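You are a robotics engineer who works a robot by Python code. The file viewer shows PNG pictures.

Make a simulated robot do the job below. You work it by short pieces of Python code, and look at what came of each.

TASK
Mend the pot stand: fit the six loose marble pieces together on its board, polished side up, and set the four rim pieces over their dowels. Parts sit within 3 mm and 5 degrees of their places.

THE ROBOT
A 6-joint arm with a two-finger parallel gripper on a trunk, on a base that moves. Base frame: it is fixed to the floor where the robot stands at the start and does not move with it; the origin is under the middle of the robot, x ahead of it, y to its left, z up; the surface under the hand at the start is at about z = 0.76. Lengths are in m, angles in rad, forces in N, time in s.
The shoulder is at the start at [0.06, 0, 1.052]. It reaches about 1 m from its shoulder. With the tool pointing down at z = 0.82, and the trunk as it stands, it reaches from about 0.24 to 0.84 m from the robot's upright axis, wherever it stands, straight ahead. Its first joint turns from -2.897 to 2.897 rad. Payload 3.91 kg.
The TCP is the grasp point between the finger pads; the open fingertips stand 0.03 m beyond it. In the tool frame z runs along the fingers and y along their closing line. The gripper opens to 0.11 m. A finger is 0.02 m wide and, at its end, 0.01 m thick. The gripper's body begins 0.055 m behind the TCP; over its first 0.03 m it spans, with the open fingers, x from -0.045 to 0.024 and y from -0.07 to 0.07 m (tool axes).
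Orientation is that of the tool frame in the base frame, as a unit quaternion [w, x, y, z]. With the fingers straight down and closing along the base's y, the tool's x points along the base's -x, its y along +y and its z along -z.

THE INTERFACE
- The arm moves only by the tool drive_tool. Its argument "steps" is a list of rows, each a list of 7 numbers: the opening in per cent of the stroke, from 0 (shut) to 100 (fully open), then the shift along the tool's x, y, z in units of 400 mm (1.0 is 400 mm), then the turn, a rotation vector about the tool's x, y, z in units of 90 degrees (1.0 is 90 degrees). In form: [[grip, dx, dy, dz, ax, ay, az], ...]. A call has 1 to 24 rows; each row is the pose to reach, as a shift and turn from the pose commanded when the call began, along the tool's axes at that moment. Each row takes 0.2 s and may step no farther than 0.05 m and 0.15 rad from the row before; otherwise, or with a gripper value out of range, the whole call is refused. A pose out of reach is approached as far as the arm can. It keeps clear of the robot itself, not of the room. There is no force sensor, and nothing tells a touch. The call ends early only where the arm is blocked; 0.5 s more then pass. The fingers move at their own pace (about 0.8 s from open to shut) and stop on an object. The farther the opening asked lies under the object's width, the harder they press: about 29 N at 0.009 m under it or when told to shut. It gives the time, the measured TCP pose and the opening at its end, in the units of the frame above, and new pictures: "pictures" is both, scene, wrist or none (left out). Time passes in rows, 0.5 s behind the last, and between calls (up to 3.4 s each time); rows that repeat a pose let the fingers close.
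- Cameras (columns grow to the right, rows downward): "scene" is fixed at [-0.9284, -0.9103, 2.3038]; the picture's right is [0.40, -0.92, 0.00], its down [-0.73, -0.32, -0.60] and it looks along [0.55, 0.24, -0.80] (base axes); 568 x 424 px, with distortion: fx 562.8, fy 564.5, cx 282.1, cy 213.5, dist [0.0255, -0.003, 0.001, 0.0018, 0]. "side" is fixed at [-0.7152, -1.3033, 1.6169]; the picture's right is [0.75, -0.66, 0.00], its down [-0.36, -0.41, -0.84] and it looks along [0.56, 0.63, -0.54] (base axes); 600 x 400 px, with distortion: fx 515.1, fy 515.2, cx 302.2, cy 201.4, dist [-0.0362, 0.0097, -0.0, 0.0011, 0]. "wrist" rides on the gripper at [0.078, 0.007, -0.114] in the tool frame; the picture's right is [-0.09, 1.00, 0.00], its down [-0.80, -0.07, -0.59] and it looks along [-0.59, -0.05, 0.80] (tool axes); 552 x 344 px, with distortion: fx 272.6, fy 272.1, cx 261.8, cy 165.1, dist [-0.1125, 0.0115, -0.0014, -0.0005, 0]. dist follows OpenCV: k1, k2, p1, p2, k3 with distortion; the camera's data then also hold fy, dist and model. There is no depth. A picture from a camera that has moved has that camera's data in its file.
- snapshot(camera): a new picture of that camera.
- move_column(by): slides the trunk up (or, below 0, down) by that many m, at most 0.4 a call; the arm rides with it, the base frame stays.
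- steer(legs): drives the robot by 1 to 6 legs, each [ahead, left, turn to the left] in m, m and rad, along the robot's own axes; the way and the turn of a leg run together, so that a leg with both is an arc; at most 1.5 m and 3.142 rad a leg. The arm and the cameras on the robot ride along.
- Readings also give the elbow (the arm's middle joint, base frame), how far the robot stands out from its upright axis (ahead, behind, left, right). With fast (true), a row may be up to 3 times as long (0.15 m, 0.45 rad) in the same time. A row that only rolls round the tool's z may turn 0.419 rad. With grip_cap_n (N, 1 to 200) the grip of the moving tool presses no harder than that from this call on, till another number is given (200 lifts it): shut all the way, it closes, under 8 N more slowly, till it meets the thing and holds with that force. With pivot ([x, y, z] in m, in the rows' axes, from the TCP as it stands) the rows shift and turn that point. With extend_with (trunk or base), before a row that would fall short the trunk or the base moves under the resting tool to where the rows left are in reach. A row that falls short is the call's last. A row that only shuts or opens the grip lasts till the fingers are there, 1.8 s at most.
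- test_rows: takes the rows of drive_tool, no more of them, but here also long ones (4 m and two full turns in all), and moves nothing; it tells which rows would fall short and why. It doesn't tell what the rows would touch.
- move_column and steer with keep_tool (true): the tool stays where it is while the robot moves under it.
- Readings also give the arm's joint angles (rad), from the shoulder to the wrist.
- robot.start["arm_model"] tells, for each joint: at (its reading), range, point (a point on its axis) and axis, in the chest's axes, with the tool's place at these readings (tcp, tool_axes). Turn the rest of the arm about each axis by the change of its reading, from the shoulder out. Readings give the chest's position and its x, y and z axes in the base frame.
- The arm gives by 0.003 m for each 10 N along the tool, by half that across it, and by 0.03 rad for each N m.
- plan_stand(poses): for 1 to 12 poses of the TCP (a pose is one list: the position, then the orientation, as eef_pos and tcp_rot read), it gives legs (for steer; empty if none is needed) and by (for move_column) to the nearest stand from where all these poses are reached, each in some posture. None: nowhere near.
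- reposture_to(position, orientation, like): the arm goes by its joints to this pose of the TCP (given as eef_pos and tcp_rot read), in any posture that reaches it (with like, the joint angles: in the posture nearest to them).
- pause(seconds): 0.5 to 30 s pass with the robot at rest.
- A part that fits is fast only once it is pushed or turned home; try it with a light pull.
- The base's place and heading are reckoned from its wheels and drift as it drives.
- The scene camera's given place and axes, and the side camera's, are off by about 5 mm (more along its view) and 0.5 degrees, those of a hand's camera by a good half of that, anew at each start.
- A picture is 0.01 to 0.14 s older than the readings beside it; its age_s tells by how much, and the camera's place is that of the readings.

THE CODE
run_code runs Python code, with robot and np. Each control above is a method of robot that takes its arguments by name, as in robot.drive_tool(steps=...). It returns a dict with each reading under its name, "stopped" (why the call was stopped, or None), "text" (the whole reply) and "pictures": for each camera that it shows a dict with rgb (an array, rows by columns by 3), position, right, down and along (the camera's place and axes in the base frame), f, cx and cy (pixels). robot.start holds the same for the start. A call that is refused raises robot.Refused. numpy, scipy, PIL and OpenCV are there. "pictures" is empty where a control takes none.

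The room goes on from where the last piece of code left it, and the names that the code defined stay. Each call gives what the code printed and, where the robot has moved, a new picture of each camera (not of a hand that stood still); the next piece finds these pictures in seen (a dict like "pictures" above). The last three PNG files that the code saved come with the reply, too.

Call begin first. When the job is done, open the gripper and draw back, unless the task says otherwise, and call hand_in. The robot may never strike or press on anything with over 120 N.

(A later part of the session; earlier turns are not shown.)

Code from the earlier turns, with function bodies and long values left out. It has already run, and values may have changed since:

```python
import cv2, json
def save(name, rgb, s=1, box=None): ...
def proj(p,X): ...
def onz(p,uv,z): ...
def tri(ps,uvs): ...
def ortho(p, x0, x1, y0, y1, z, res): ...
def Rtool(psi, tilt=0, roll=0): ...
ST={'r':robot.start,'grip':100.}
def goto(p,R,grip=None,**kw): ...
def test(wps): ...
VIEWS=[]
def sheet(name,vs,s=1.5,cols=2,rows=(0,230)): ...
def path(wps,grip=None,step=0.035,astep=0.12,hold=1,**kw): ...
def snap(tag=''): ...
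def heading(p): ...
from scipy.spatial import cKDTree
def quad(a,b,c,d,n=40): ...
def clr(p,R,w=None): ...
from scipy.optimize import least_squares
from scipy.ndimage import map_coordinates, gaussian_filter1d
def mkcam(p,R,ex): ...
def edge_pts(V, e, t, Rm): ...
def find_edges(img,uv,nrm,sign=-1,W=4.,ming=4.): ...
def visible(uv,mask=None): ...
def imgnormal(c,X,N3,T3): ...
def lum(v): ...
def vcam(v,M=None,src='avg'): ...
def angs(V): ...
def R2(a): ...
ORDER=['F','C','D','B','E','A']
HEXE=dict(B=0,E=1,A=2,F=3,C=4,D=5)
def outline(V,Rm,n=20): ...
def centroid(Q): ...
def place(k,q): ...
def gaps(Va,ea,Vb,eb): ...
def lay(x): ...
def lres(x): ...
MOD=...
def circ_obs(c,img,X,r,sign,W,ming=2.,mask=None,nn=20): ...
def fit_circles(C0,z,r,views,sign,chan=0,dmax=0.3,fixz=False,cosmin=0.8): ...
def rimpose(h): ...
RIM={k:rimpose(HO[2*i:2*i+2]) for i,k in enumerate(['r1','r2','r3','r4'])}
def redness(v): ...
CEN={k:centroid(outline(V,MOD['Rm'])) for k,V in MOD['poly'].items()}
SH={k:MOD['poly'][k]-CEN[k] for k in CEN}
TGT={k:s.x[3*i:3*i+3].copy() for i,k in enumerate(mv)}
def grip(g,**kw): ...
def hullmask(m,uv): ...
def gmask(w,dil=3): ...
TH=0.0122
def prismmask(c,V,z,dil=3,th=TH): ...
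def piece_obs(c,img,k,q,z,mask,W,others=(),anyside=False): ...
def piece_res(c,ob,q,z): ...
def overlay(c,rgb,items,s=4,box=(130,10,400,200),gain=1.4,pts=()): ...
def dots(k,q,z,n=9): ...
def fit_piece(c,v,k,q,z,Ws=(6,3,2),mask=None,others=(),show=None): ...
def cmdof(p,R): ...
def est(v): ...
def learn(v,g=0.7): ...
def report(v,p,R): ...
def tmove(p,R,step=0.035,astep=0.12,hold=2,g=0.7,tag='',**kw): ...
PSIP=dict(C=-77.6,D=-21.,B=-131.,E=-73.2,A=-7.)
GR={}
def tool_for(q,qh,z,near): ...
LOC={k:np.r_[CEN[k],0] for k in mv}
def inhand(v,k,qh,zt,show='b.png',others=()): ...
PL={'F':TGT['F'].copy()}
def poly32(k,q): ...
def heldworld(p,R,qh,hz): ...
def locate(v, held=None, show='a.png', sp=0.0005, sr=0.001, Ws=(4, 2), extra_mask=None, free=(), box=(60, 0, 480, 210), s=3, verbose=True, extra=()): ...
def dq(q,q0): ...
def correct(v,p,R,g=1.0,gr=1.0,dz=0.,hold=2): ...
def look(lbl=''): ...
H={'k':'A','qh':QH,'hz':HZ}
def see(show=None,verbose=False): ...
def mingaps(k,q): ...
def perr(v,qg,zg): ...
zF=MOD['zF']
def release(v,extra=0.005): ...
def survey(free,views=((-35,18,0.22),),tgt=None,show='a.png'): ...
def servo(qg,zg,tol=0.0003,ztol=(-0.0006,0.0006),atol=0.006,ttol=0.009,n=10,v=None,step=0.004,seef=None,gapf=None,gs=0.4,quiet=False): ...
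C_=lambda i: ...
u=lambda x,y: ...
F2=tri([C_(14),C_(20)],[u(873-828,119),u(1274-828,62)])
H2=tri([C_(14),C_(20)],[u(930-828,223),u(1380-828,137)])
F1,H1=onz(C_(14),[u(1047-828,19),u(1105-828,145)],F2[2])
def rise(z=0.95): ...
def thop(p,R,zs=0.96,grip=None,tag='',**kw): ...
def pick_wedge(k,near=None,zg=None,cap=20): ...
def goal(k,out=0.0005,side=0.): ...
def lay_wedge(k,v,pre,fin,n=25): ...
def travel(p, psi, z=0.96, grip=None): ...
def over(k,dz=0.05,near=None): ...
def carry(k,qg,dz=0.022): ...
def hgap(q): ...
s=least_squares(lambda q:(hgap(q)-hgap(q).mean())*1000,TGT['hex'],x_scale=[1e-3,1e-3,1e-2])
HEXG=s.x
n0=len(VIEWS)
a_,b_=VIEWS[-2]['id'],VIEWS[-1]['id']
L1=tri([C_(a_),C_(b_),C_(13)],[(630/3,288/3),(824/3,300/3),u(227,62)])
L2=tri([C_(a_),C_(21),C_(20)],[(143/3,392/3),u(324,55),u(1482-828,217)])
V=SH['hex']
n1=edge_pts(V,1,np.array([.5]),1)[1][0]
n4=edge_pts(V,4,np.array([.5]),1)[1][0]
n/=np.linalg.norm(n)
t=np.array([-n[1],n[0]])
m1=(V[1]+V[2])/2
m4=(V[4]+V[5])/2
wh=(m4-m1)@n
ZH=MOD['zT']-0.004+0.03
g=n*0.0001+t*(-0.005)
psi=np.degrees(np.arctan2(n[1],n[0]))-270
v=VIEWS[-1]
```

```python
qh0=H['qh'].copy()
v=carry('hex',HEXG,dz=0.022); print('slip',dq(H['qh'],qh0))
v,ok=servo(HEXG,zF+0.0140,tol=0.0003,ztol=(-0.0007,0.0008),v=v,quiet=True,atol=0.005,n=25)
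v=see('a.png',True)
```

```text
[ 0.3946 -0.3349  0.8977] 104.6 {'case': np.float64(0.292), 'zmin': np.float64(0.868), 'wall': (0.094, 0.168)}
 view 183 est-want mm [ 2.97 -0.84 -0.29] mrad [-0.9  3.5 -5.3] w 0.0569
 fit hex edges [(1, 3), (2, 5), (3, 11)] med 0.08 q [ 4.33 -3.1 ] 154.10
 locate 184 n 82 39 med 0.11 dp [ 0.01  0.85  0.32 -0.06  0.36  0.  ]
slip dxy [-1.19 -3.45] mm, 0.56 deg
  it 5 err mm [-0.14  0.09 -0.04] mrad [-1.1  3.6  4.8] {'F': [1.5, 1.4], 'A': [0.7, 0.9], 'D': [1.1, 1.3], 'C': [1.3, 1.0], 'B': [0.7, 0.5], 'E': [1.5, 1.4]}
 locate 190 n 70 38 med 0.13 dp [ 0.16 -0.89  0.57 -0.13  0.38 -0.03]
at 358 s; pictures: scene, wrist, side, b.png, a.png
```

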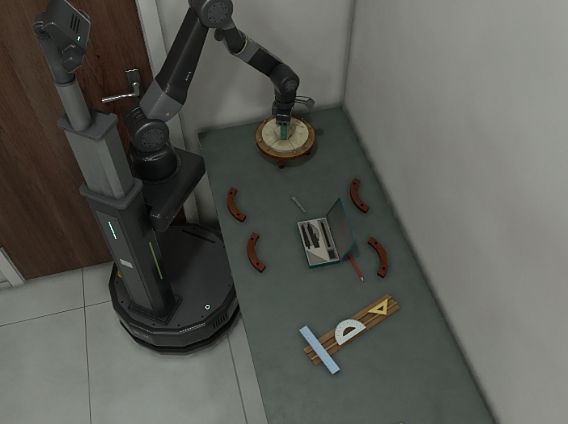

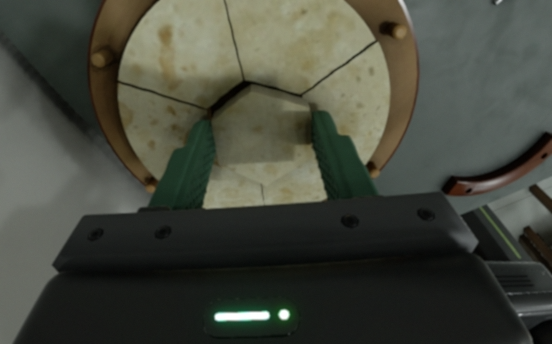

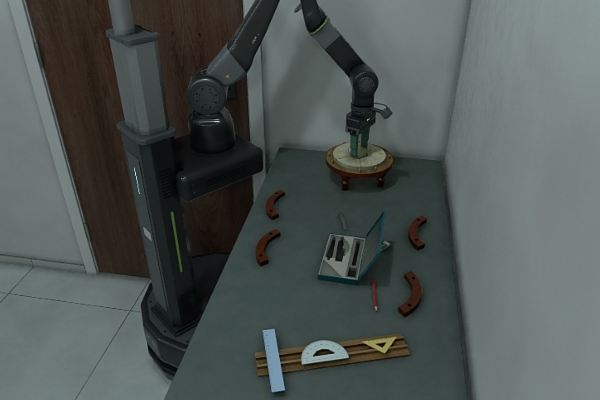

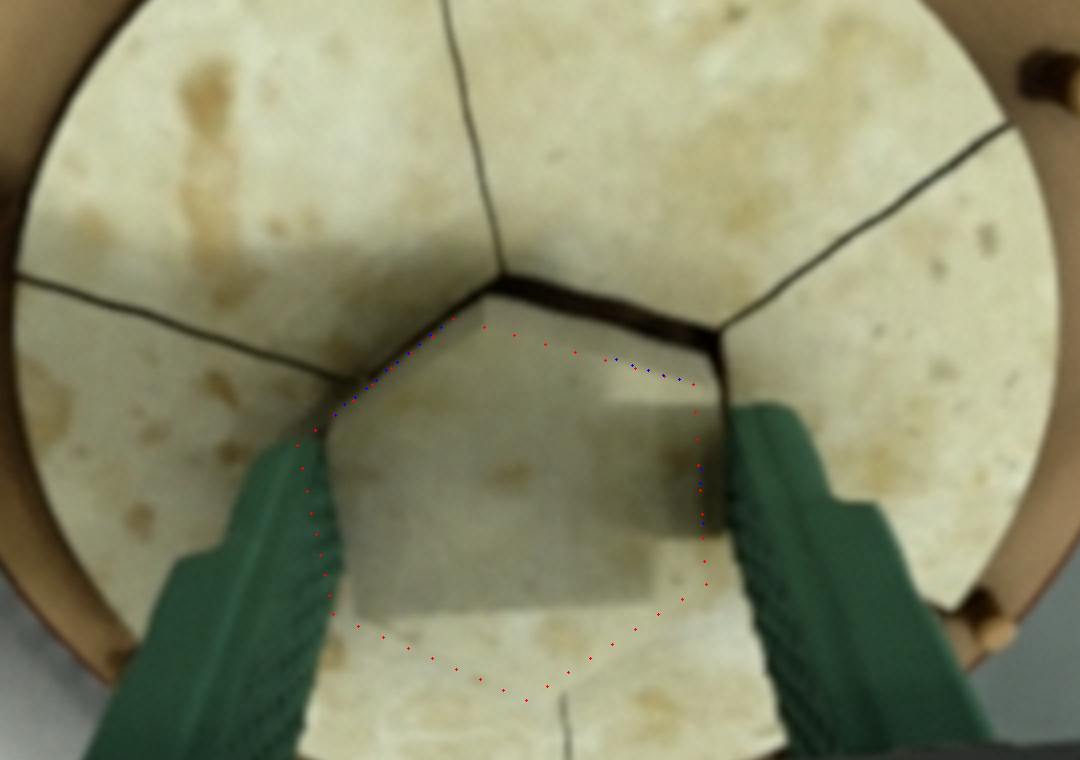

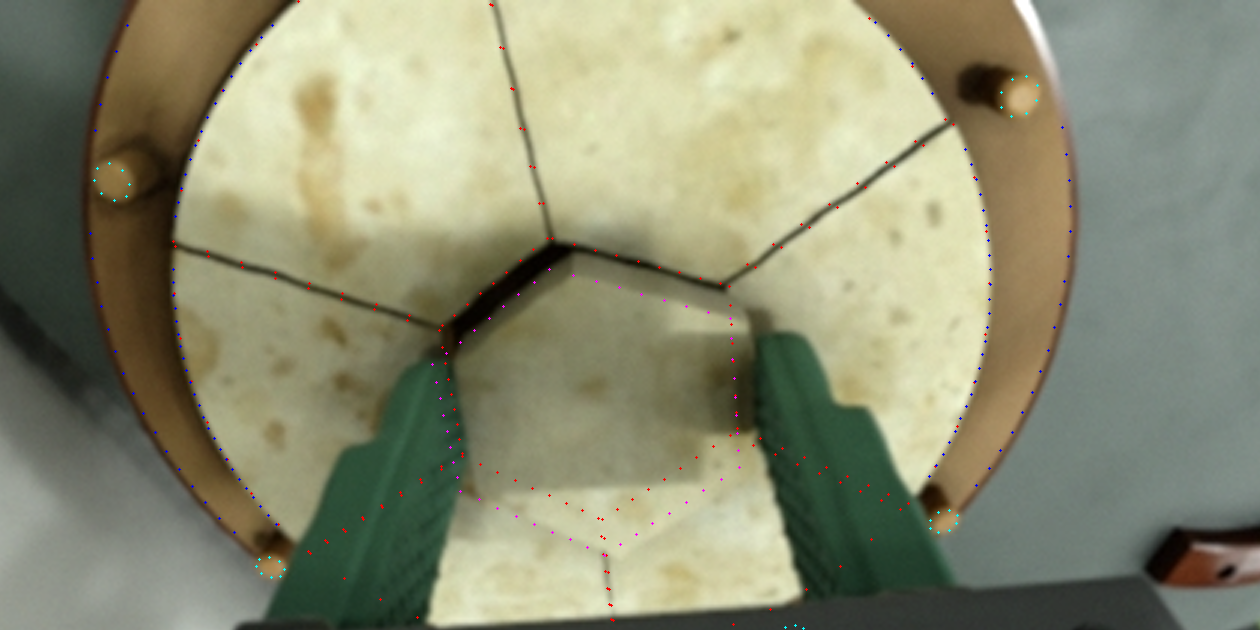

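```python
H['qh']=qh0.copy()
v,ok=servo(HEXG,zF+0.0138,tol=0.0003,ztol=(-0.0006,0.0008),v=v,quiet=True,atol=0.005,n=25)
v=see('a.png',True)
ct=mkcam(np.zeros(3),Rtool(0),MOD['ex'])
it=[(dots('hex',H['qh'],H['hz'],5),(255,0,255)),(dots('hex',H['qh'],H['hz']-TH,5),(255,255,0))]
save('b.png',np.hstack([overlay(ct,x['rgb'],it,s=6,box=(195,65,330,200),gain=1.7) for x in(VIEWS[182],v)]))
```

```text
it 9 err mm [-0.22  0.19 -0.04] mrad [-0.4  2.9 -3.7] {'F': [1.5, 1.6], 'A': [0.7, 1.1], 'D': [0.9, 1.3], 'C': [1.3, 1.2], 'B': [0.5, 0.5], 'E': [1.4, 1.4]}
 locate 200 n 70 39 med 0.13 dp [ 0.2  -0.24 -0.33 -0.07  0.56 -0.01]
at 363 s; pictures: scene, wrist, side, a.png, b.png
```

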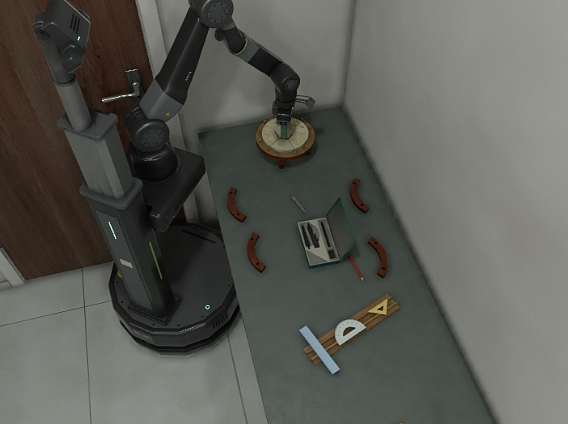

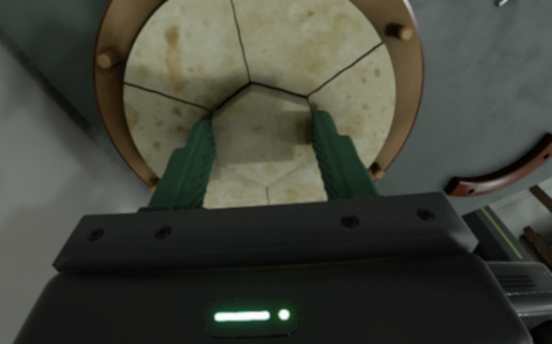

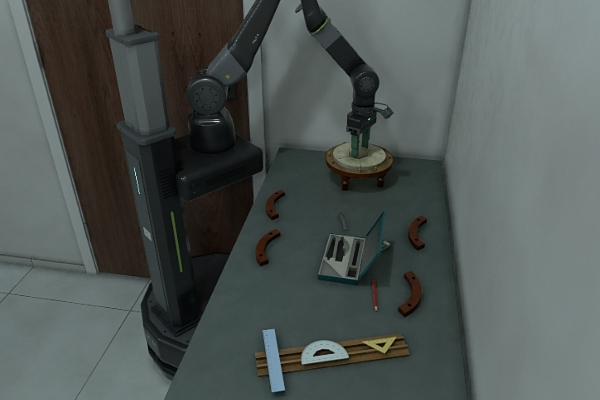

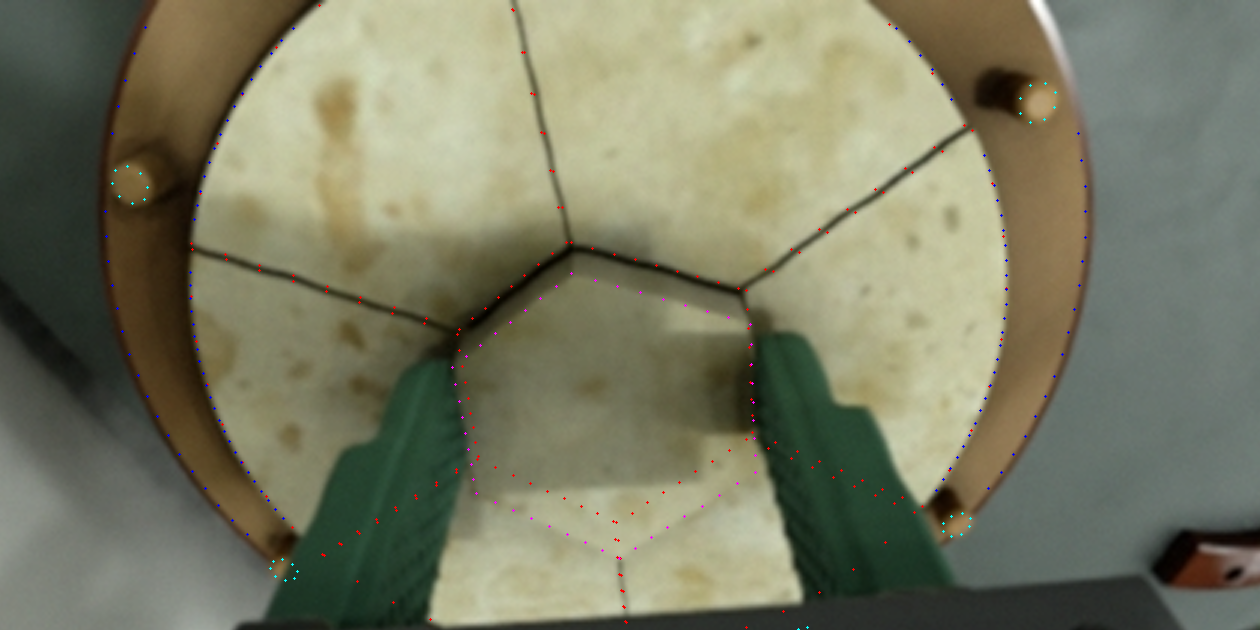

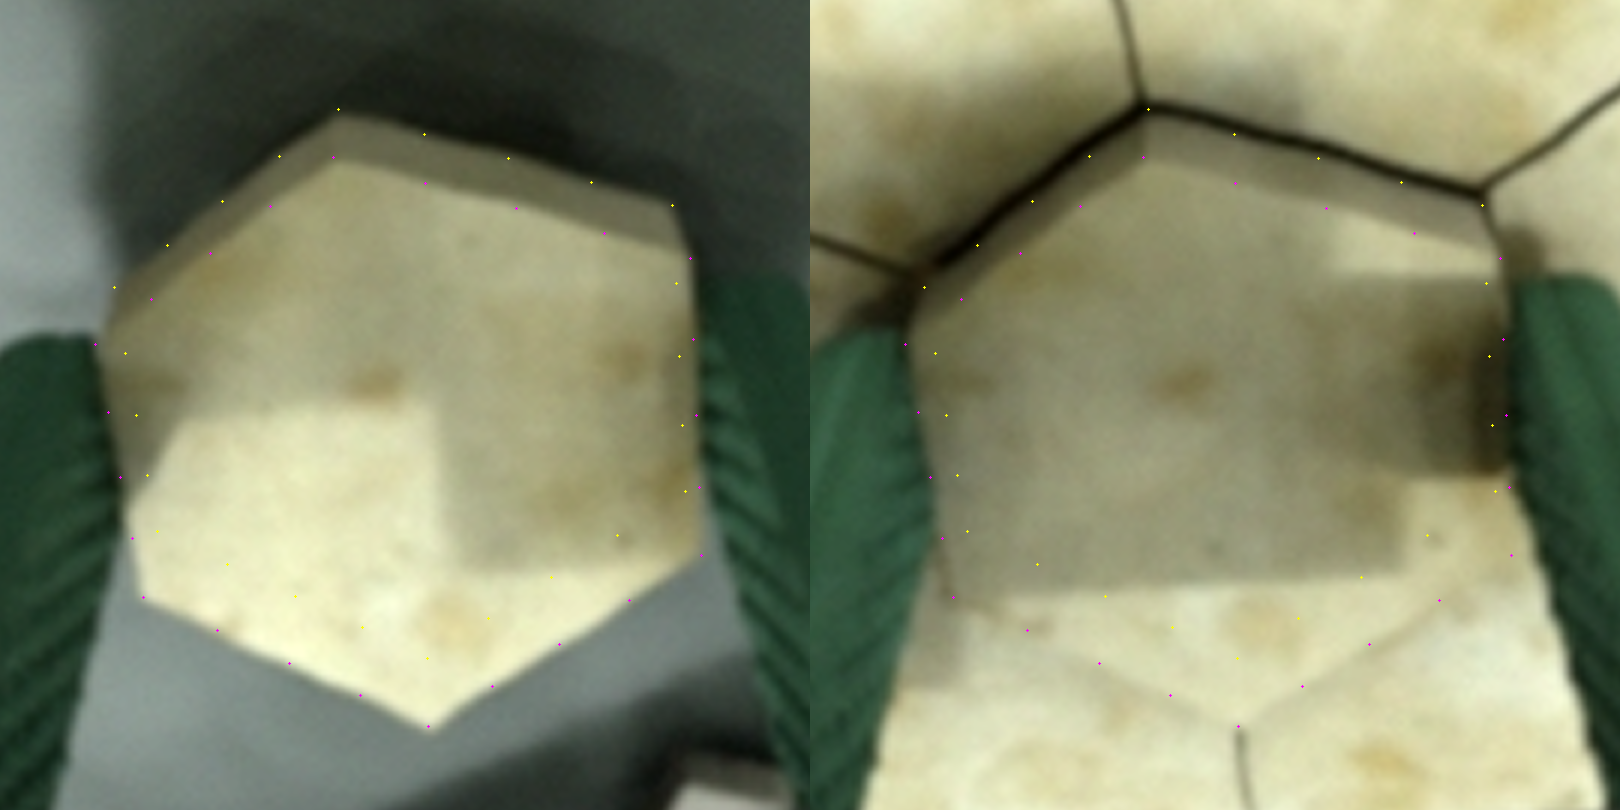

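```python
ims=[]
for zt in(0.0108,0.0080,0.0054):
    e,r,q,z=perr(v,HEXG,zF+zt); c,Rc=ST['cmd']
    goto(c+[0.3*e[0],0.3*e[1],e[2]],Rc,step=0.0015,hold=1); v=see(); e,r,q,z=perr(v,HEXG,zF+zt)
    print(zt,np.round(-e*1000,2),np.round(-r*1000,1),mingaps('hex',q),v['w']); ims.append(overlay(ct,v['rgb'],it,s=4,box=(195,65,330,200),gain=1.7))
    if -e[2]>0.0014: print('held up'); break
save('b.png',np.hstack(ims))
```

```text
0.0108 [-0.55 -0.17  0.11] [-0.1  3.5 -3.3] {'F': [1.5, 1.6], 'A': [0.3, 0.7], 'D': [1.4, 1.8], 'C': [1.7, 1.6], 'B': [0.5, 0.5], 'E': [1.0, 1.0]} 0.0569
0.008 [-0.27 -0.48 -0.03] [-1.5  3.7 -2.7] {'F': [1.1, 1.2], 'A': [0.1, 0.4], 'D': [1.6, 2.0], 'C': [1.5, 1.4], 'B': [0.9, 0.9], 'E': [1.1, 1.2]} 0.0569
0.0054 [-0.36 -0.19 -0.47] [-0.8  3.2 -3.8] {'F': [1.3, 1.5], 'A': [0.3, 0.7], 'D': [1.3, 1.7], 'C': [1.5, 1.4], 'B': [0.6, 0.6], 'E': [1.1, 1.2]} 0.0569
at 365 s; pictures: scene, wrist, side, b.png
```

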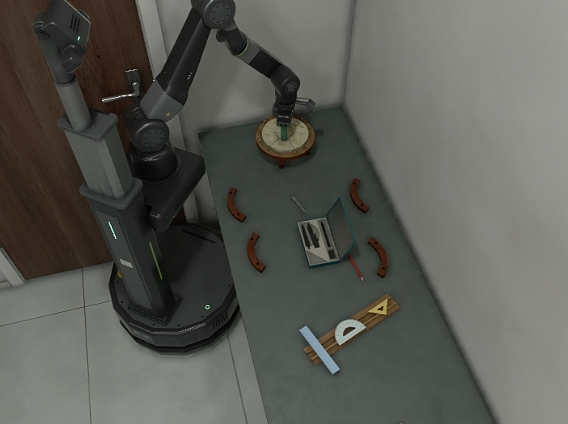

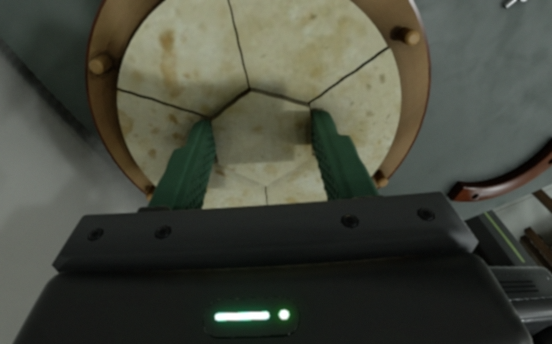

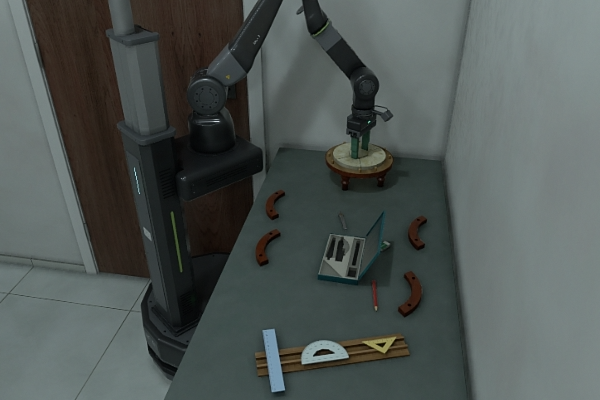

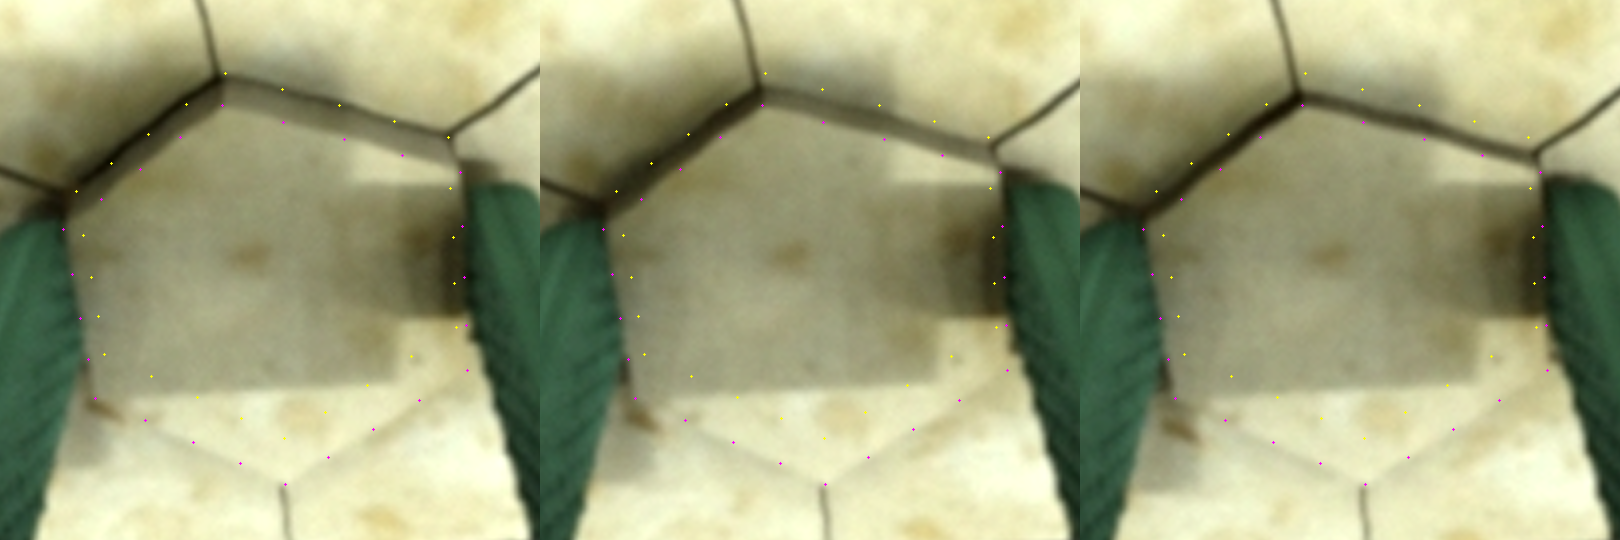

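```python
release(v,0.003)
travel(MOD['bc'],40,z=0.96)
survey(['E','B','C','D','A'],((40,20,0.26),(-40,22,0.26),(-110,20,0.26)),tgt=(0.39,-0.33))
B=(0.28,0.512,-0.449,-0.217)
save('b.png',np.hstack([np.clip(ortho(vcam(x),*B,zF,0.0003)*1.4,0,255) for x in VIEWS[-2:]]))
```

```text
opened to 0.0596
 locate 204 n 156 41 med 0.04 dp [-0.34 -0.12 -0.06 -0.1   0.25 -0.02]
    E dxy [-1.09 -0.36] mm, 0.12 deg
    B dxy [-0.06  0.86] mm, -0.18 deg
    C dxy [-0.11  0.61] mm, -0.17 deg
    D dxy [-0.02  0.61] mm, 0.27 deg
    A dxy [0.23 0.09] mm, 0.56 deg
 locate 205 n 131 45 med 0.04 dp [-0.6   0.04  0.13  0.    0.42  0.02]
    E dxy [-0.99 -0.43] mm, 0.03 deg
    B dxy [0.09 0.75] mm, -0.15 deg
    C dxy [-0.15  0.51] mm, -0.10 deg
    D dxy [-0.08  0.56] mm, 0.22 deg
    A dxy [0.2  0.08] mm, 0.59 deg
 locate 206 n 144 45 med 0.05 dp [-0.22  0.34  0.41  0.25  0.12  0.02]
    E dxy [-1.26 -0.44] mm, 0.09 deg
    B dxy [-0.06  0.71] mm, -0.28 deg
    C dxy [-0.18  0.5 ] mm, -0.09 deg
    D dxy [-0.16  0.33] mm, 0.21 deg
    A dxy [ 0.04 -0.08] mm, 0.70 deg
E dxy [-1.11 -0.41] mm, 0.08 deg {'A': [1.5, 1.4], 'B': [2.2, 2.2]}
B dxy [-0.01  0.77] mm, -0.20 deg {'E': [2.2, 2.2], 'D': [0.7, 0.3]}
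C dxy [-0.15  0.54] mm, -0.12 deg {'D': [0.7, 0.7], 'F': [1.3, 1.1]}
D dxy [-0.09  0.5 ] mm, 0.23 deg {'B': [0.3, 0.7], 'C': [0.7, 0.7]}
A dxy [0.16 0.03] mm, 0.61 deg {'F': [0.1, 0.8], 'E': [1.4, 1.5]}
at 378 s; pictures: scene, wrist, side, a.png, b.png
```

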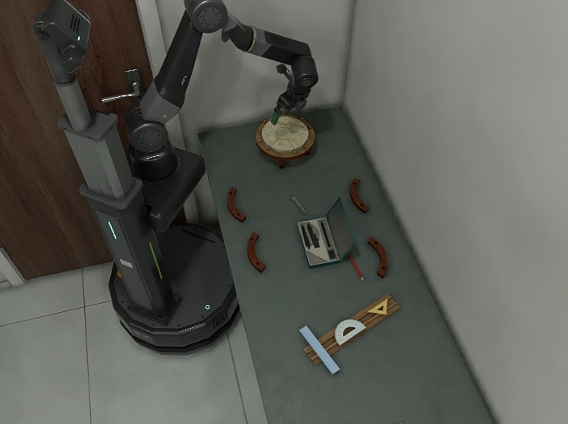

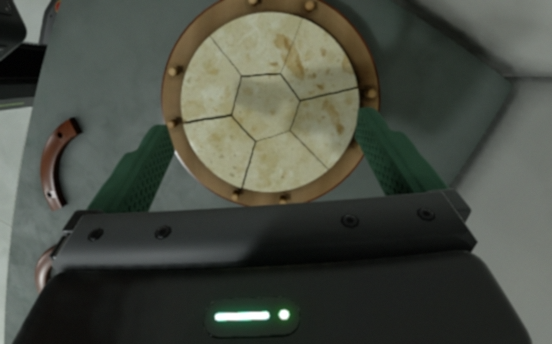

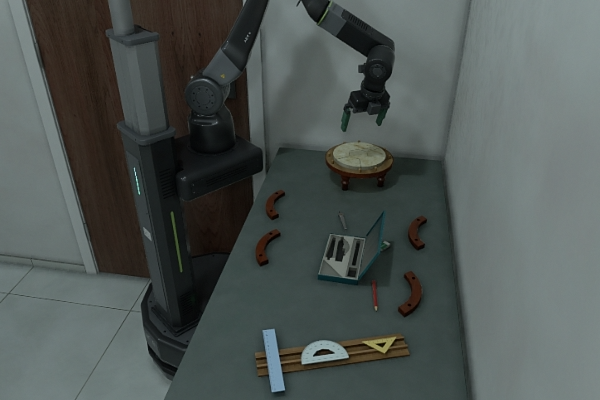

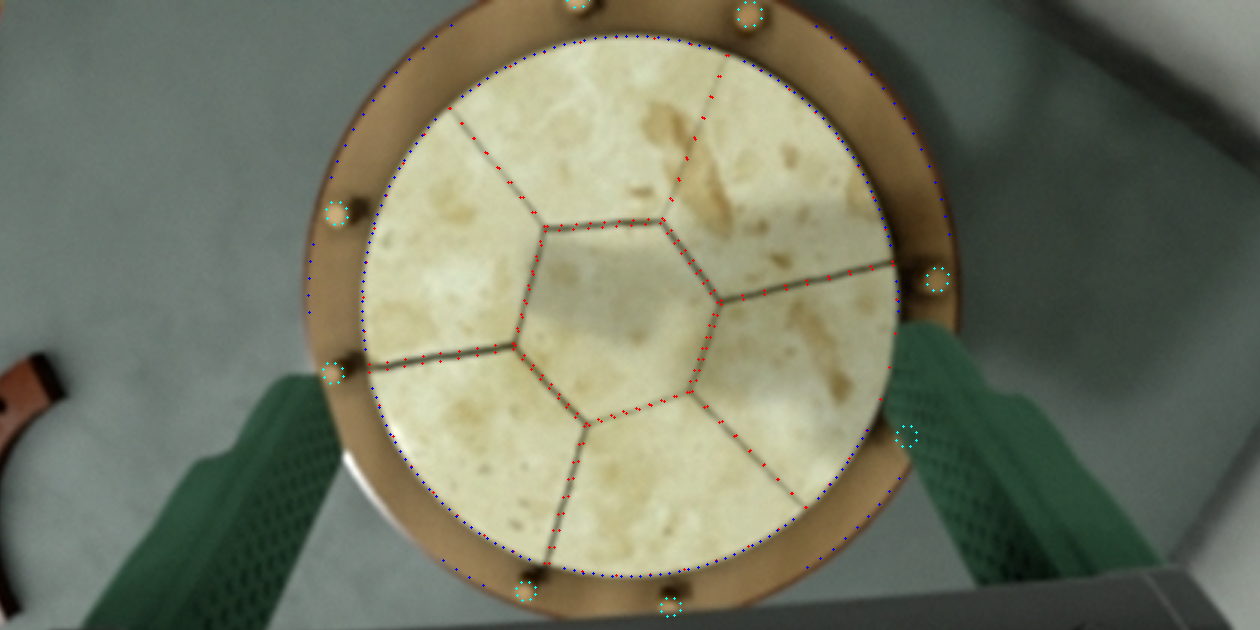

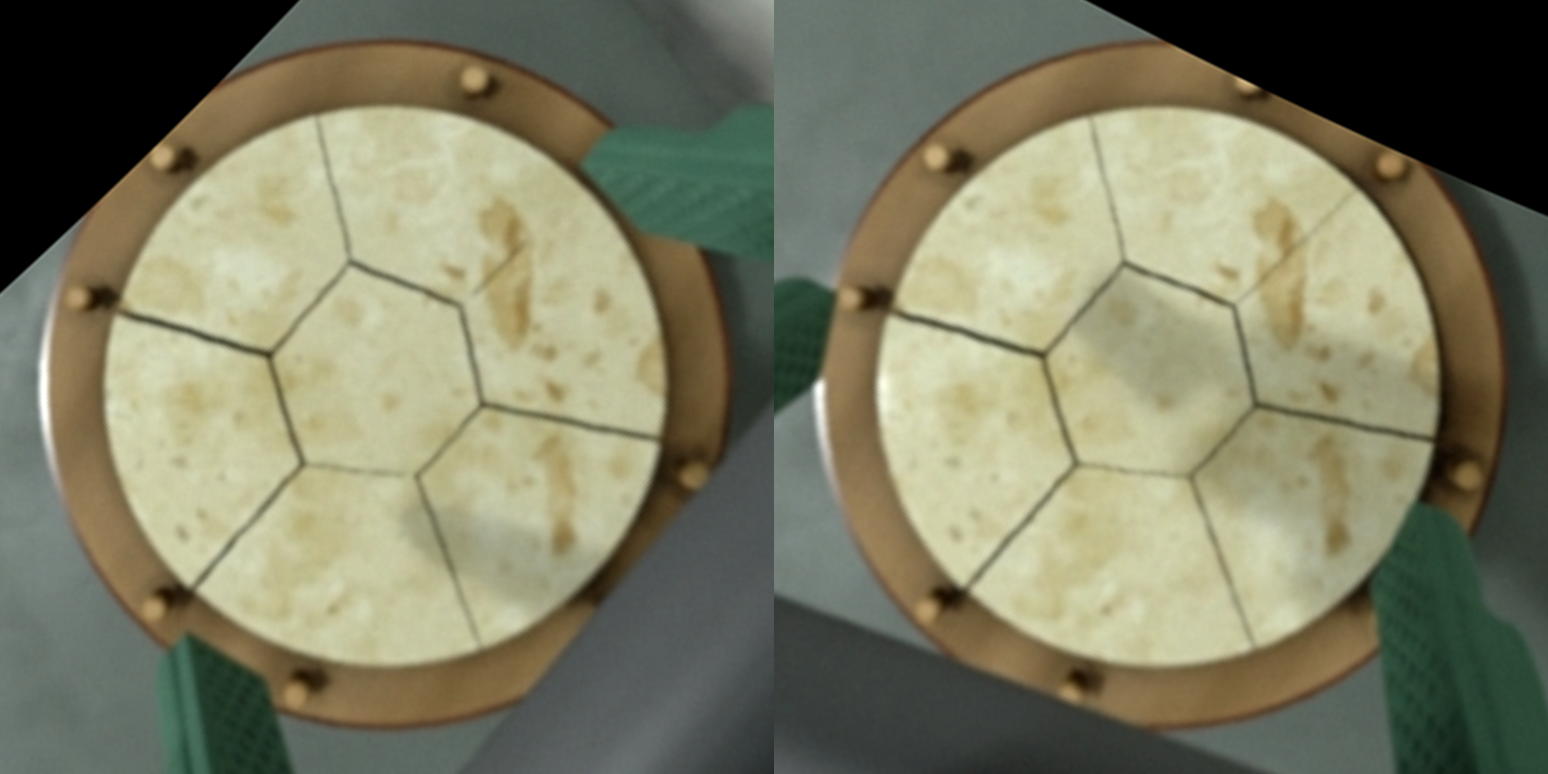

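```python
def radial(k,q):
    X=edge_pts(place(k,q),0,np.array([0.03,0.25,0.5,0.75,0.97]),MOD['Rm'])[0]; return np.round(np.linalg.norm(X-MOD['bc'],axis=1)*1000,2)
for k in ORDER: print(k,radial(k,PL[k]))
def nudge(k,ang,psi,stop=83.45,maxin=0.0025):
    n=np.array([np.cos(np.radians(ang)),np.sin(np.radians(ang))]); R=Rtool(psi); z=MOD['zB']+0.004+0.03
    r0=radial(k,PL[k]).max()/1000+0.010+0.003
    p=np.r_[MOD['bc']+n*r0,z]; print(clr(p,R,0.0))
    travel(p,psi,z=0.92,grip=0); v=tmove(p+[0,0,0.014],R,step=0.015,g=0.3); locate(v,show=None,verbose=False); pe,Re=est(v)
    c,Rc=ST['cmd']; goto(c+(p-pe),Rc,step=0.004,hold=1)
    for it in range(14):
        v=snap('nudge'); o=locate(v,free=[k],show='a.png',verbose=False); PL[k]=o[k]; pe,Re=est(v); rr=radial(k,PL[k])
        face=(pe[:2]-MOD['bc'])@n-0.010
        print('  face r %.2f'%(face*1000),'tip above board %.1f'%((pe[2]-0.03-MOD['zB'])*1000),rr)
        if rr[1:4].mean()<stop or face<0.0833-maxin: break
        c,Rc=ST['cmd']; d=0.0015 if face*1000-rr[2]>2 else 0.0005
        goto(c-np.r_[n*d,0],Rc,hold=1)
    c,Rc=ST['cmd']; path([(c+np.r_[n*0.002,0],Rc),(c+np.r_[n*0.002,0.018],Rc),(c+np.r_[n*0.002,0.045],Rc)],step=0.012,hold=0)
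nudge('E',195,-75)
```

```text
F [83.2  83.25 83.31 83.35 83.38]
C [83.07 83.24 83.42 83.59 83.72]
D [83.7  83.75 83.78 83.75 83.7 ]
B [84.   83.99 83.93 83.81 83.67]
E [84.34 84.46 84.52 84.48 84.36]
A [83.54 83.45 83.32 83.19 83.06]
{'case': np.float64(0.217), 'zmin': np.float64(0.842), 'wall': (0.187, 0.242)}
 view 207 est-want mm [ 0.39 -0.63 -0.1 ] mrad [ 1.7 -1.   5. ] w 0.0002
  face r 88.15 tip above board 3.8 [84.15 84.2  84.18 84.09 83.95]
  face r 87.15 tip above board 4.1 [84.18 84.23 84.2  84.1  83.95]
  face r 85.35 tip above board 3.8 [84.21 84.26 84.25 84.16 84.01]
  face r 85.43 tip above board 3.8 [84.16 84.31 84.39 84.39 84.31]
  face r 84.70 tip above board 4.3 [83.98 84.03 84.02 83.95 83.84]
  face r 83.72 tip above board 4.6 [83.34 83.46 83.57 83.66 83.7 ]
  face r 83.73 tip above board 4.7 [83.34 83.5  83.66 83.78 83.85]
  face r 82.89 tip above board 5.1 [84.73 84.46 84.07 83.62 83.18]
  face r 82.86 tip above board 4.5 [82.6  82.5  82.44 82.43 82.46]
at 389 s; pictures: scene, wrist, side, a.png
```

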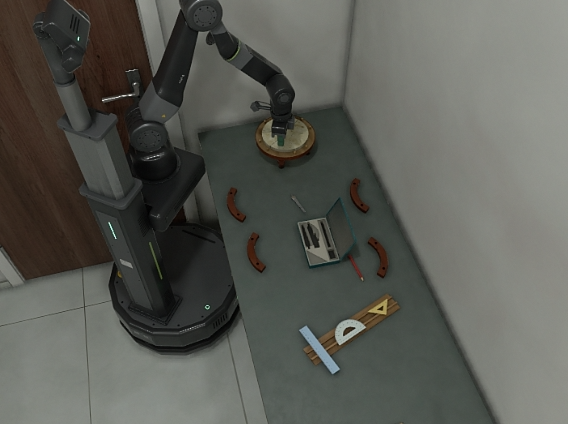

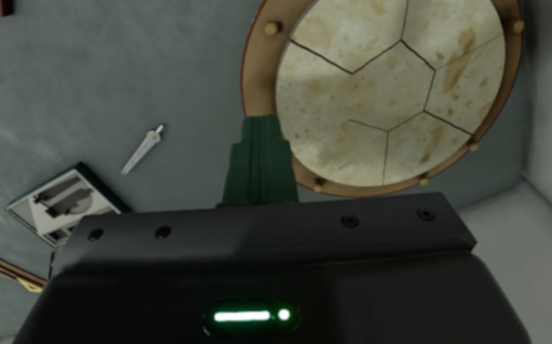

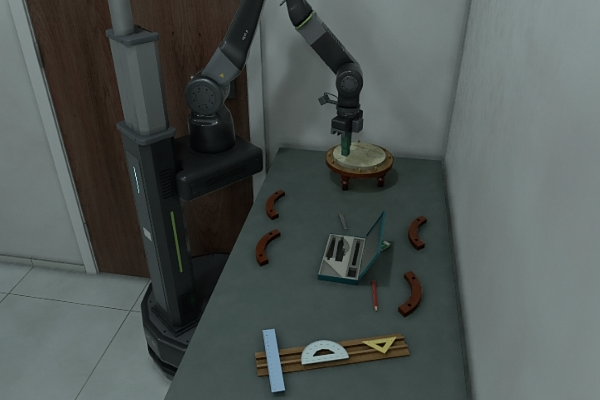

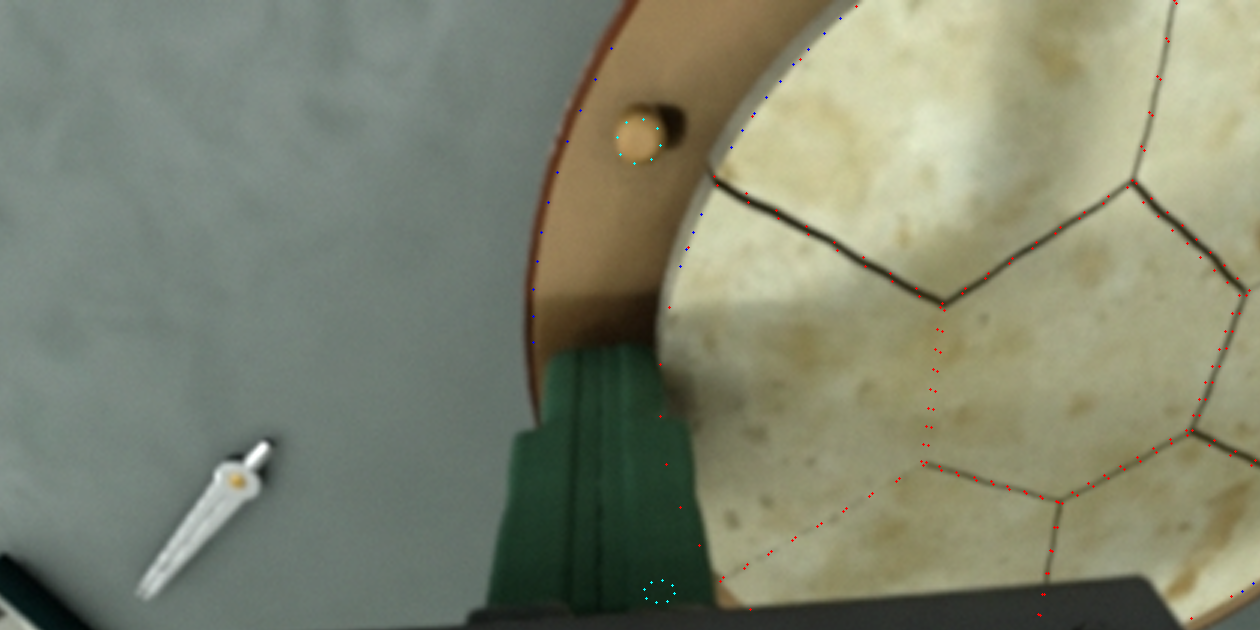

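```python
from scipy.ndimage import gaussian_filter
REFV=dict(D=[22,23],E=[24,25],C=[27],B=[28,29],A=[30,31],hex=[36,37,38],F=[39,40])
def chroma(v):
    r=gaussian_filter(v['rgb'].astype(np.float32),(0.7,0.7,0))+2; return np.log((r[...,0]+r[...,1])/2/r[...,2])
TEX={}
for k,ids in REFV.items():
    gx,gy=np.meshgrid(np.arange(-0.05,0.05,0.0007),np.arange(-0.05,0.05,0.0007)); o=poly32(k,np.zeros(3))
    m=np.array([cv2.pointPolygonTest(o,(float(a)*1000,float(b)*1000),True)>3.5 for a,b in zip(gx.ravel(),gy.ravel())]).reshape(gx.shape)
    X=np.stack([gx,gy],-1); T_=[]
    for i in ids:
        uv=proj(vcam(VIEWS[i]),np.dstack([X+CEN[k],np.full(gx.shape,zF if k=='F' else MOD['zT'])])); T_.append(map_coordinates(chroma(VIEWS[i]),[uv[...,1],uv[...,0]],order=1))
    TEX[k]=(X,m,np.mean(T_,0))
def hp(a,m): 
    m=m.astype(float); return (a-gaussian_filter(a*m,6)/(gaussian_filter(m,6)+1e-6))
def texfit(v,k,q,mask=None):
    X,m,T_=TEX[k]; c=vcam(v); ch=chroma(v); mask=gmask(v['w']) if mask is None else mask
    U=lambda q:proj(c,np.dstack([X@R2(q[2]).T+q[:2],np.full(m.shape,zF)]))
    uv=U(q); mm=m&visible(uv.reshape(-1,2),mask).reshape(m.shape)&(map_coordinates(v['rgb'].min(2).astype(float),[uv[...,1],uv[...,0]],order=1)<215)
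    if mm.sum()<0.5*m.sum(): return None,0
    a=hp(T_,mm)[mm]; a/=a.std()
    def f(q):
        uv=U(q); b=hp(map_coordinates(ch,[uv[...,1],uv[...,0]],order=3),mm)[mm]; return b/b.std()-a
    x=np.array(q,float); h=np.array([2e-4,2e-4,0.008])
    for it in range(7):
        J=np.stack([(f(x+d)-f(x-d))/2 for d in np.diag(h)],1); x=x-1.3*h*np.linalg.lstsq(J,f(x),rcond=None)[0]
    return x,1-np.mean(f(x)**2)/2
ALL=['A','E','B','D','C','hex']
def fullsurvey(views=((-110,20,0.25),(-40,22,0.25),(40,20,0.25)),tgt=(0.392,-0.331)):
    n0=len(VIEWS); survey(ALL[:5],views,tgt=tgt); out={}
    for k in ALL+['F']:
        r=[texfit(x,k,PL[k]) for x in VIEWS[n0:]]; r=[x for x in r if x[0] is not None]
        if r: out[k]=np.mean([x[0] for x in r],0); print('TEX',k,[dq(x[0],TGT[k])+' ncc %.2f'%x[1] for x in r])
    return out
import io,contextlib
PL['E']=TGT['E'].copy()
out=fullsurvey()
for k in ORDER: print(k,radial(k,PL[k]))
save('b.png',np.hstack([np.clip(ortho(vcam(x),*B,zF,0.0003)*1.4,0,255) for x in VIEWS[-2:]]))
```

```text
locate 217 n 134 43 med 0.04 dp [ 0.28 -0.08  0.37 -0.02 -0.17 -0.02]
    A dxy [ 0.06 -0.05] mm, 0.68 deg
    E dxy [0.48 0.17] mm, 0.03 deg
    B dxy [-0.06  0.67] mm, -0.30 deg
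    D dxy [-0.16  0.3 ] mm, 0.21 deg
    C dxy [-0.22  0.5 ] mm, -0.10 deg
 locate 218 n 126 44 med 0.04 dp [ 0.01  0.1  -0.29  0.03 -0.05 -0.01]
    A dxy [0.16 0.06] mm, 0.61 deg
    E dxy [0.79 0.15] mm, -0.06 deg
    B dxy [0.11 0.73] mm, -0.14 deg
    D dxy [-0.09  0.54] mm, 0.22 deg
    C dxy [-0.13  0.55] mm, -0.13 deg
 locate 219 n 142 36 med 0.05 dp [ 0.69  0.    0.06  0.03 -0.42  0.04]
    A dxy [ 0.15 -0.  ] mm, 0.61 deg
    E dxy [0.57 0.21] mm, 0.05 deg
    B dxy [-0.1  0.8] mm, -0.24 deg
    D dxy [-0.05  0.5 ] mm, 0.27 deg
    C dxy [-0.21  0.51] mm, -0.11 deg
A dxy [0.12 0.  ] mm, 0.64 deg {'F': [0.2, 0.8], 'E': [0.4, 0.6]}
E dxy [0.62 0.18] mm, 0.01 deg {'A': [0.7, 0.4], 'B': [1.1, 1.1]}
B dxy [-0.02  0.74] mm, -0.23 deg {'E': [1.1, 1.1], 'D': [0.7, 0.2]}
D dxy [-0.1   0.45] mm, 0.23 deg {'B': [0.2, 0.7], 'C': [0.6, 0.6]}
C dxy [-0.19  0.52] mm, -0.11 deg {'D': [0.6, 0.6], 'F': [1.2, 1.0]}
TEX A ['dxy [-0.19 -0.1 ] mm, 0.17 deg ncc 0.97', 'dxy [-0.02 -0.05] mm, 0.37 deg ncc 0.96', 'dxy [-0.35 -0.09] mm, 0.14 deg ncc 0.97']
TEX E ['dxy [ 0.7  -0.07] mm, -0.56 deg ncc 0.94', 'dxy [ 0.73 -0.1 ] mm, 0.26 deg ncc 0.98', 'dxy [0.47 0.  ] mm, 0.06 deg ncc 0.98']
TEX B ['dxy [-0.35  0.64] mm, -0.10 deg ncc 0.99', 'dxy [-0.19  0.76] mm, -0.08 deg ncc 0.98', 'dxy [-0.39  0.78] mm, -0.14 deg ncc 0.98']
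TEX D ['dxy [-0.22  0.55] mm, 0.10 deg ncc 0.99', 'dxy [-0.12  0.75] mm, 0.07 deg ncc 0.99', 'dxy [-0.23  0.57] mm, 0.01 deg ncc 0.98']
TEX C ['dxy [-0.23  0.88] mm, 0.10 deg ncc 0.99', 'dxy [-0.13  1.17] mm, -0.05 deg ncc 0.99', 'dxy [-0.19  0.88] mm, -0.11 deg ncc 0.99']
TEX hex ['dxy [-0.4  -0.26] mm, 0.07 deg ncc 0.97', 'dxy [-0.24 -0.14] mm, 0.10 deg ncc 0.98', 'dxy [-0.42 -0.22] mm, 0.00 deg ncc 0.98']
TEX F ['dxy [-0.04 -0.13] mm, 0.09 deg ncc 0.99', 'dxy [ 0.1  -0.02] mm, 0.12 deg ncc 0.99', 'dxy [-0.1  -0.25] mm, -0.04 deg ncc 0.99']
F [83.2  83.25 83.31 83.35 83.38]
C [83.03 83.19 83.38 83.55 83.67]
D [83.65 83.7  83.72 83.7  83.65]
B [83.95 83.95 83.9  83.8  83.68]
E [82.76 82.72 82.7  82.71 82.75]
A [83.59 83.49 83.36 83.21 83.07]
at 397 s; pictures: scene, wrist, side, a.png, b.png
```

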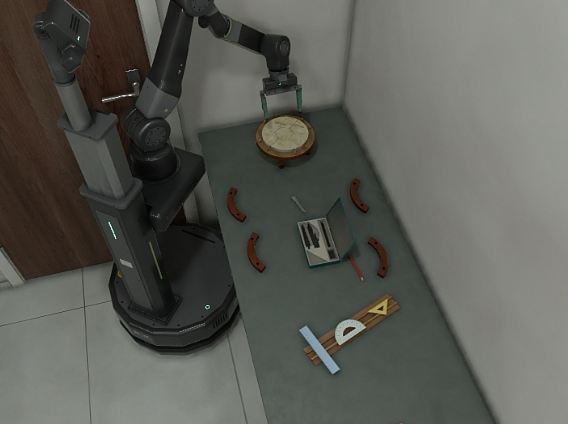

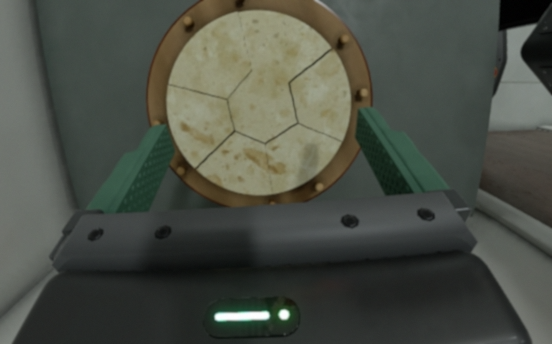

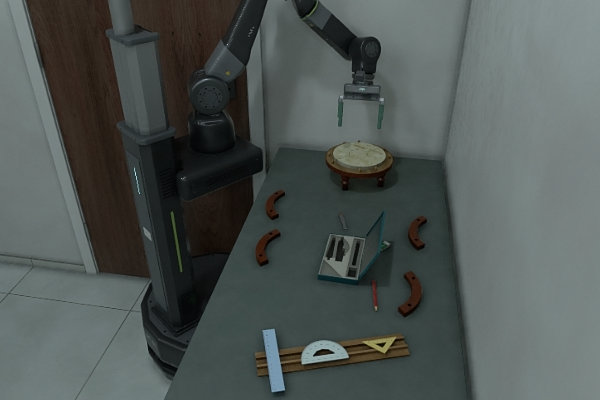

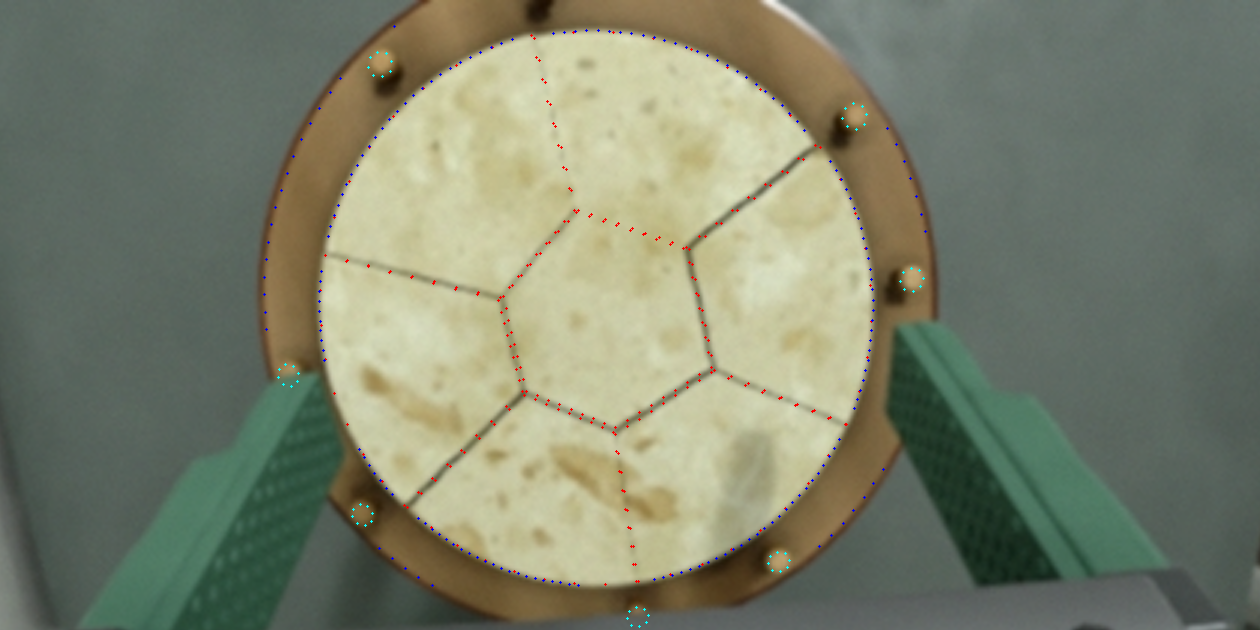

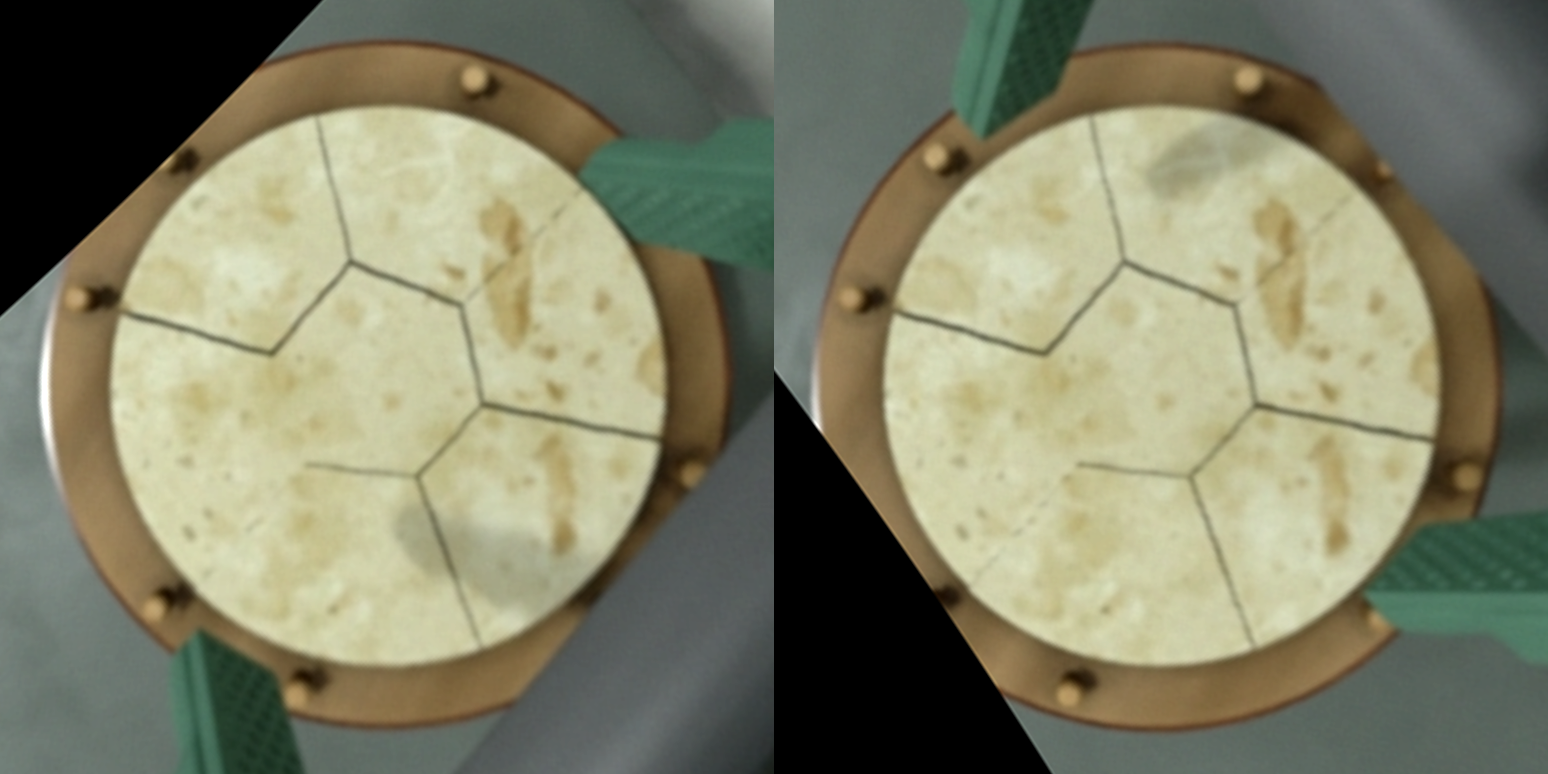

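```python
for k in ALL: PL[k]=(PL[k]+out[k])/2 if k!='hex' else out[k]
zH=0.7736
for k,i in [('r1',34),('r1',35),('r1',15),('r2',33),('r2',32),('r2',17),('r2',28),('r2',29),('r3',13),('r3',36),('r4',21)]:
    v=VIEWS[i]; c=vcam(v); cc,a=RIM[k]; red=redness(v); res=[]
    th=a+np.radians(np.arange(-40,41,4)); N3=np.c_[np.cos(th),np.sin(th),0*th]; T3=np.c_[-np.sin(th),np.cos(th),0*th]
    for r_,sg in((0.0848,-1),(0.1085,1)):
        X=np.r_[cc,zH]+r_*N3; uv,n=imgnormal(c,X,sg*N3,T3); side=np.sum((proj(c,X-[0,0,0.014])-uv)*n,1)
        m,ok,g=find_edges(red,uv,n,-1,3,3.); ok&=visible(uv)&(side<0.3)
        if ok.sum()>2: rr=np.linalg.norm(onz(c,m[ok],zH)[:,:2]-cc,axis=1); res.append('%.2f+-%.2f(%d)'%(np.median(rr)*1000,rr.std()*1000,ok.sum()))
        else: res.append('-')
    for sg in(-1,1):
        t_=a+sg*np.radians(44.7); rad=np.array([np.cos(t_),np.sin(t_),0]); tg=sg*np.array([-np.sin(t_),np.cos(t_),0]); X=np.r_[cc,zH]+np.outer(np.linspace(0.089,0.104,5),rad)
        uv,n=imgnormal(c,X,np.tile(tg,(5,1)),np.tile(rad,(5,1))); m,ok,g=find_edges(red,uv,n,-1,3,3.); ok&=visible(uv)
        if ok.sum()>2: Y=onz(c,m[ok],zH)[:,:2]-cc; res.append('%.2f'%np.median((np.degrees(np.arctan2(Y[:,1],Y[:,0])-a)+180)%360-180))
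    print(k,i,res)
save('a.png',np.vstack([np.clip(VIEWS[i]['rgb'][b[1]:b[3],b[0]:b[2]]*2.0,0,255) for i,b in((31,(290,0,490,70)),(27,(330,20,530,90)),(38,(90,0,290,70)))]),7)
```

```text
r1 34 ['84.30+-0.38(18)', '107.67+-0.25(21)', '-45.30', '44.72']
r1 35 ['85.07+-0.24(8)', '108.55+-0.46(21)', '-44.46', '44.54']
r1 15 ['84.28+-0.28(19)', '108.19+-0.42(14)', '-44.83', '44.88']
r2 33 ['84.29+-0.27(19)', '107.73+-0.28(21)', '-44.98', '44.80']
r2 32 ['-', '107.34+-0.29(21)', '-44.91', '44.92']
r2 17 ['-', '106.81+-0.31(21)', '-45.17', '44.90']
r2 28 ['-', '106.23+-0.11(8)', '44.76']
r2 29 ['-', '106.47+-0.21(12)', '-45.03', '44.85']
r3 13 ['84.68+-0.16(21)', '-', '-44.97', '44.88']
r3 36 ['84.85+-0.14(11)', '-', '-44.92']
r4 21 ['-', '106.21+-0.32(21)', '-45.01', '45.16']
at 397 s; pictures: a.png
```

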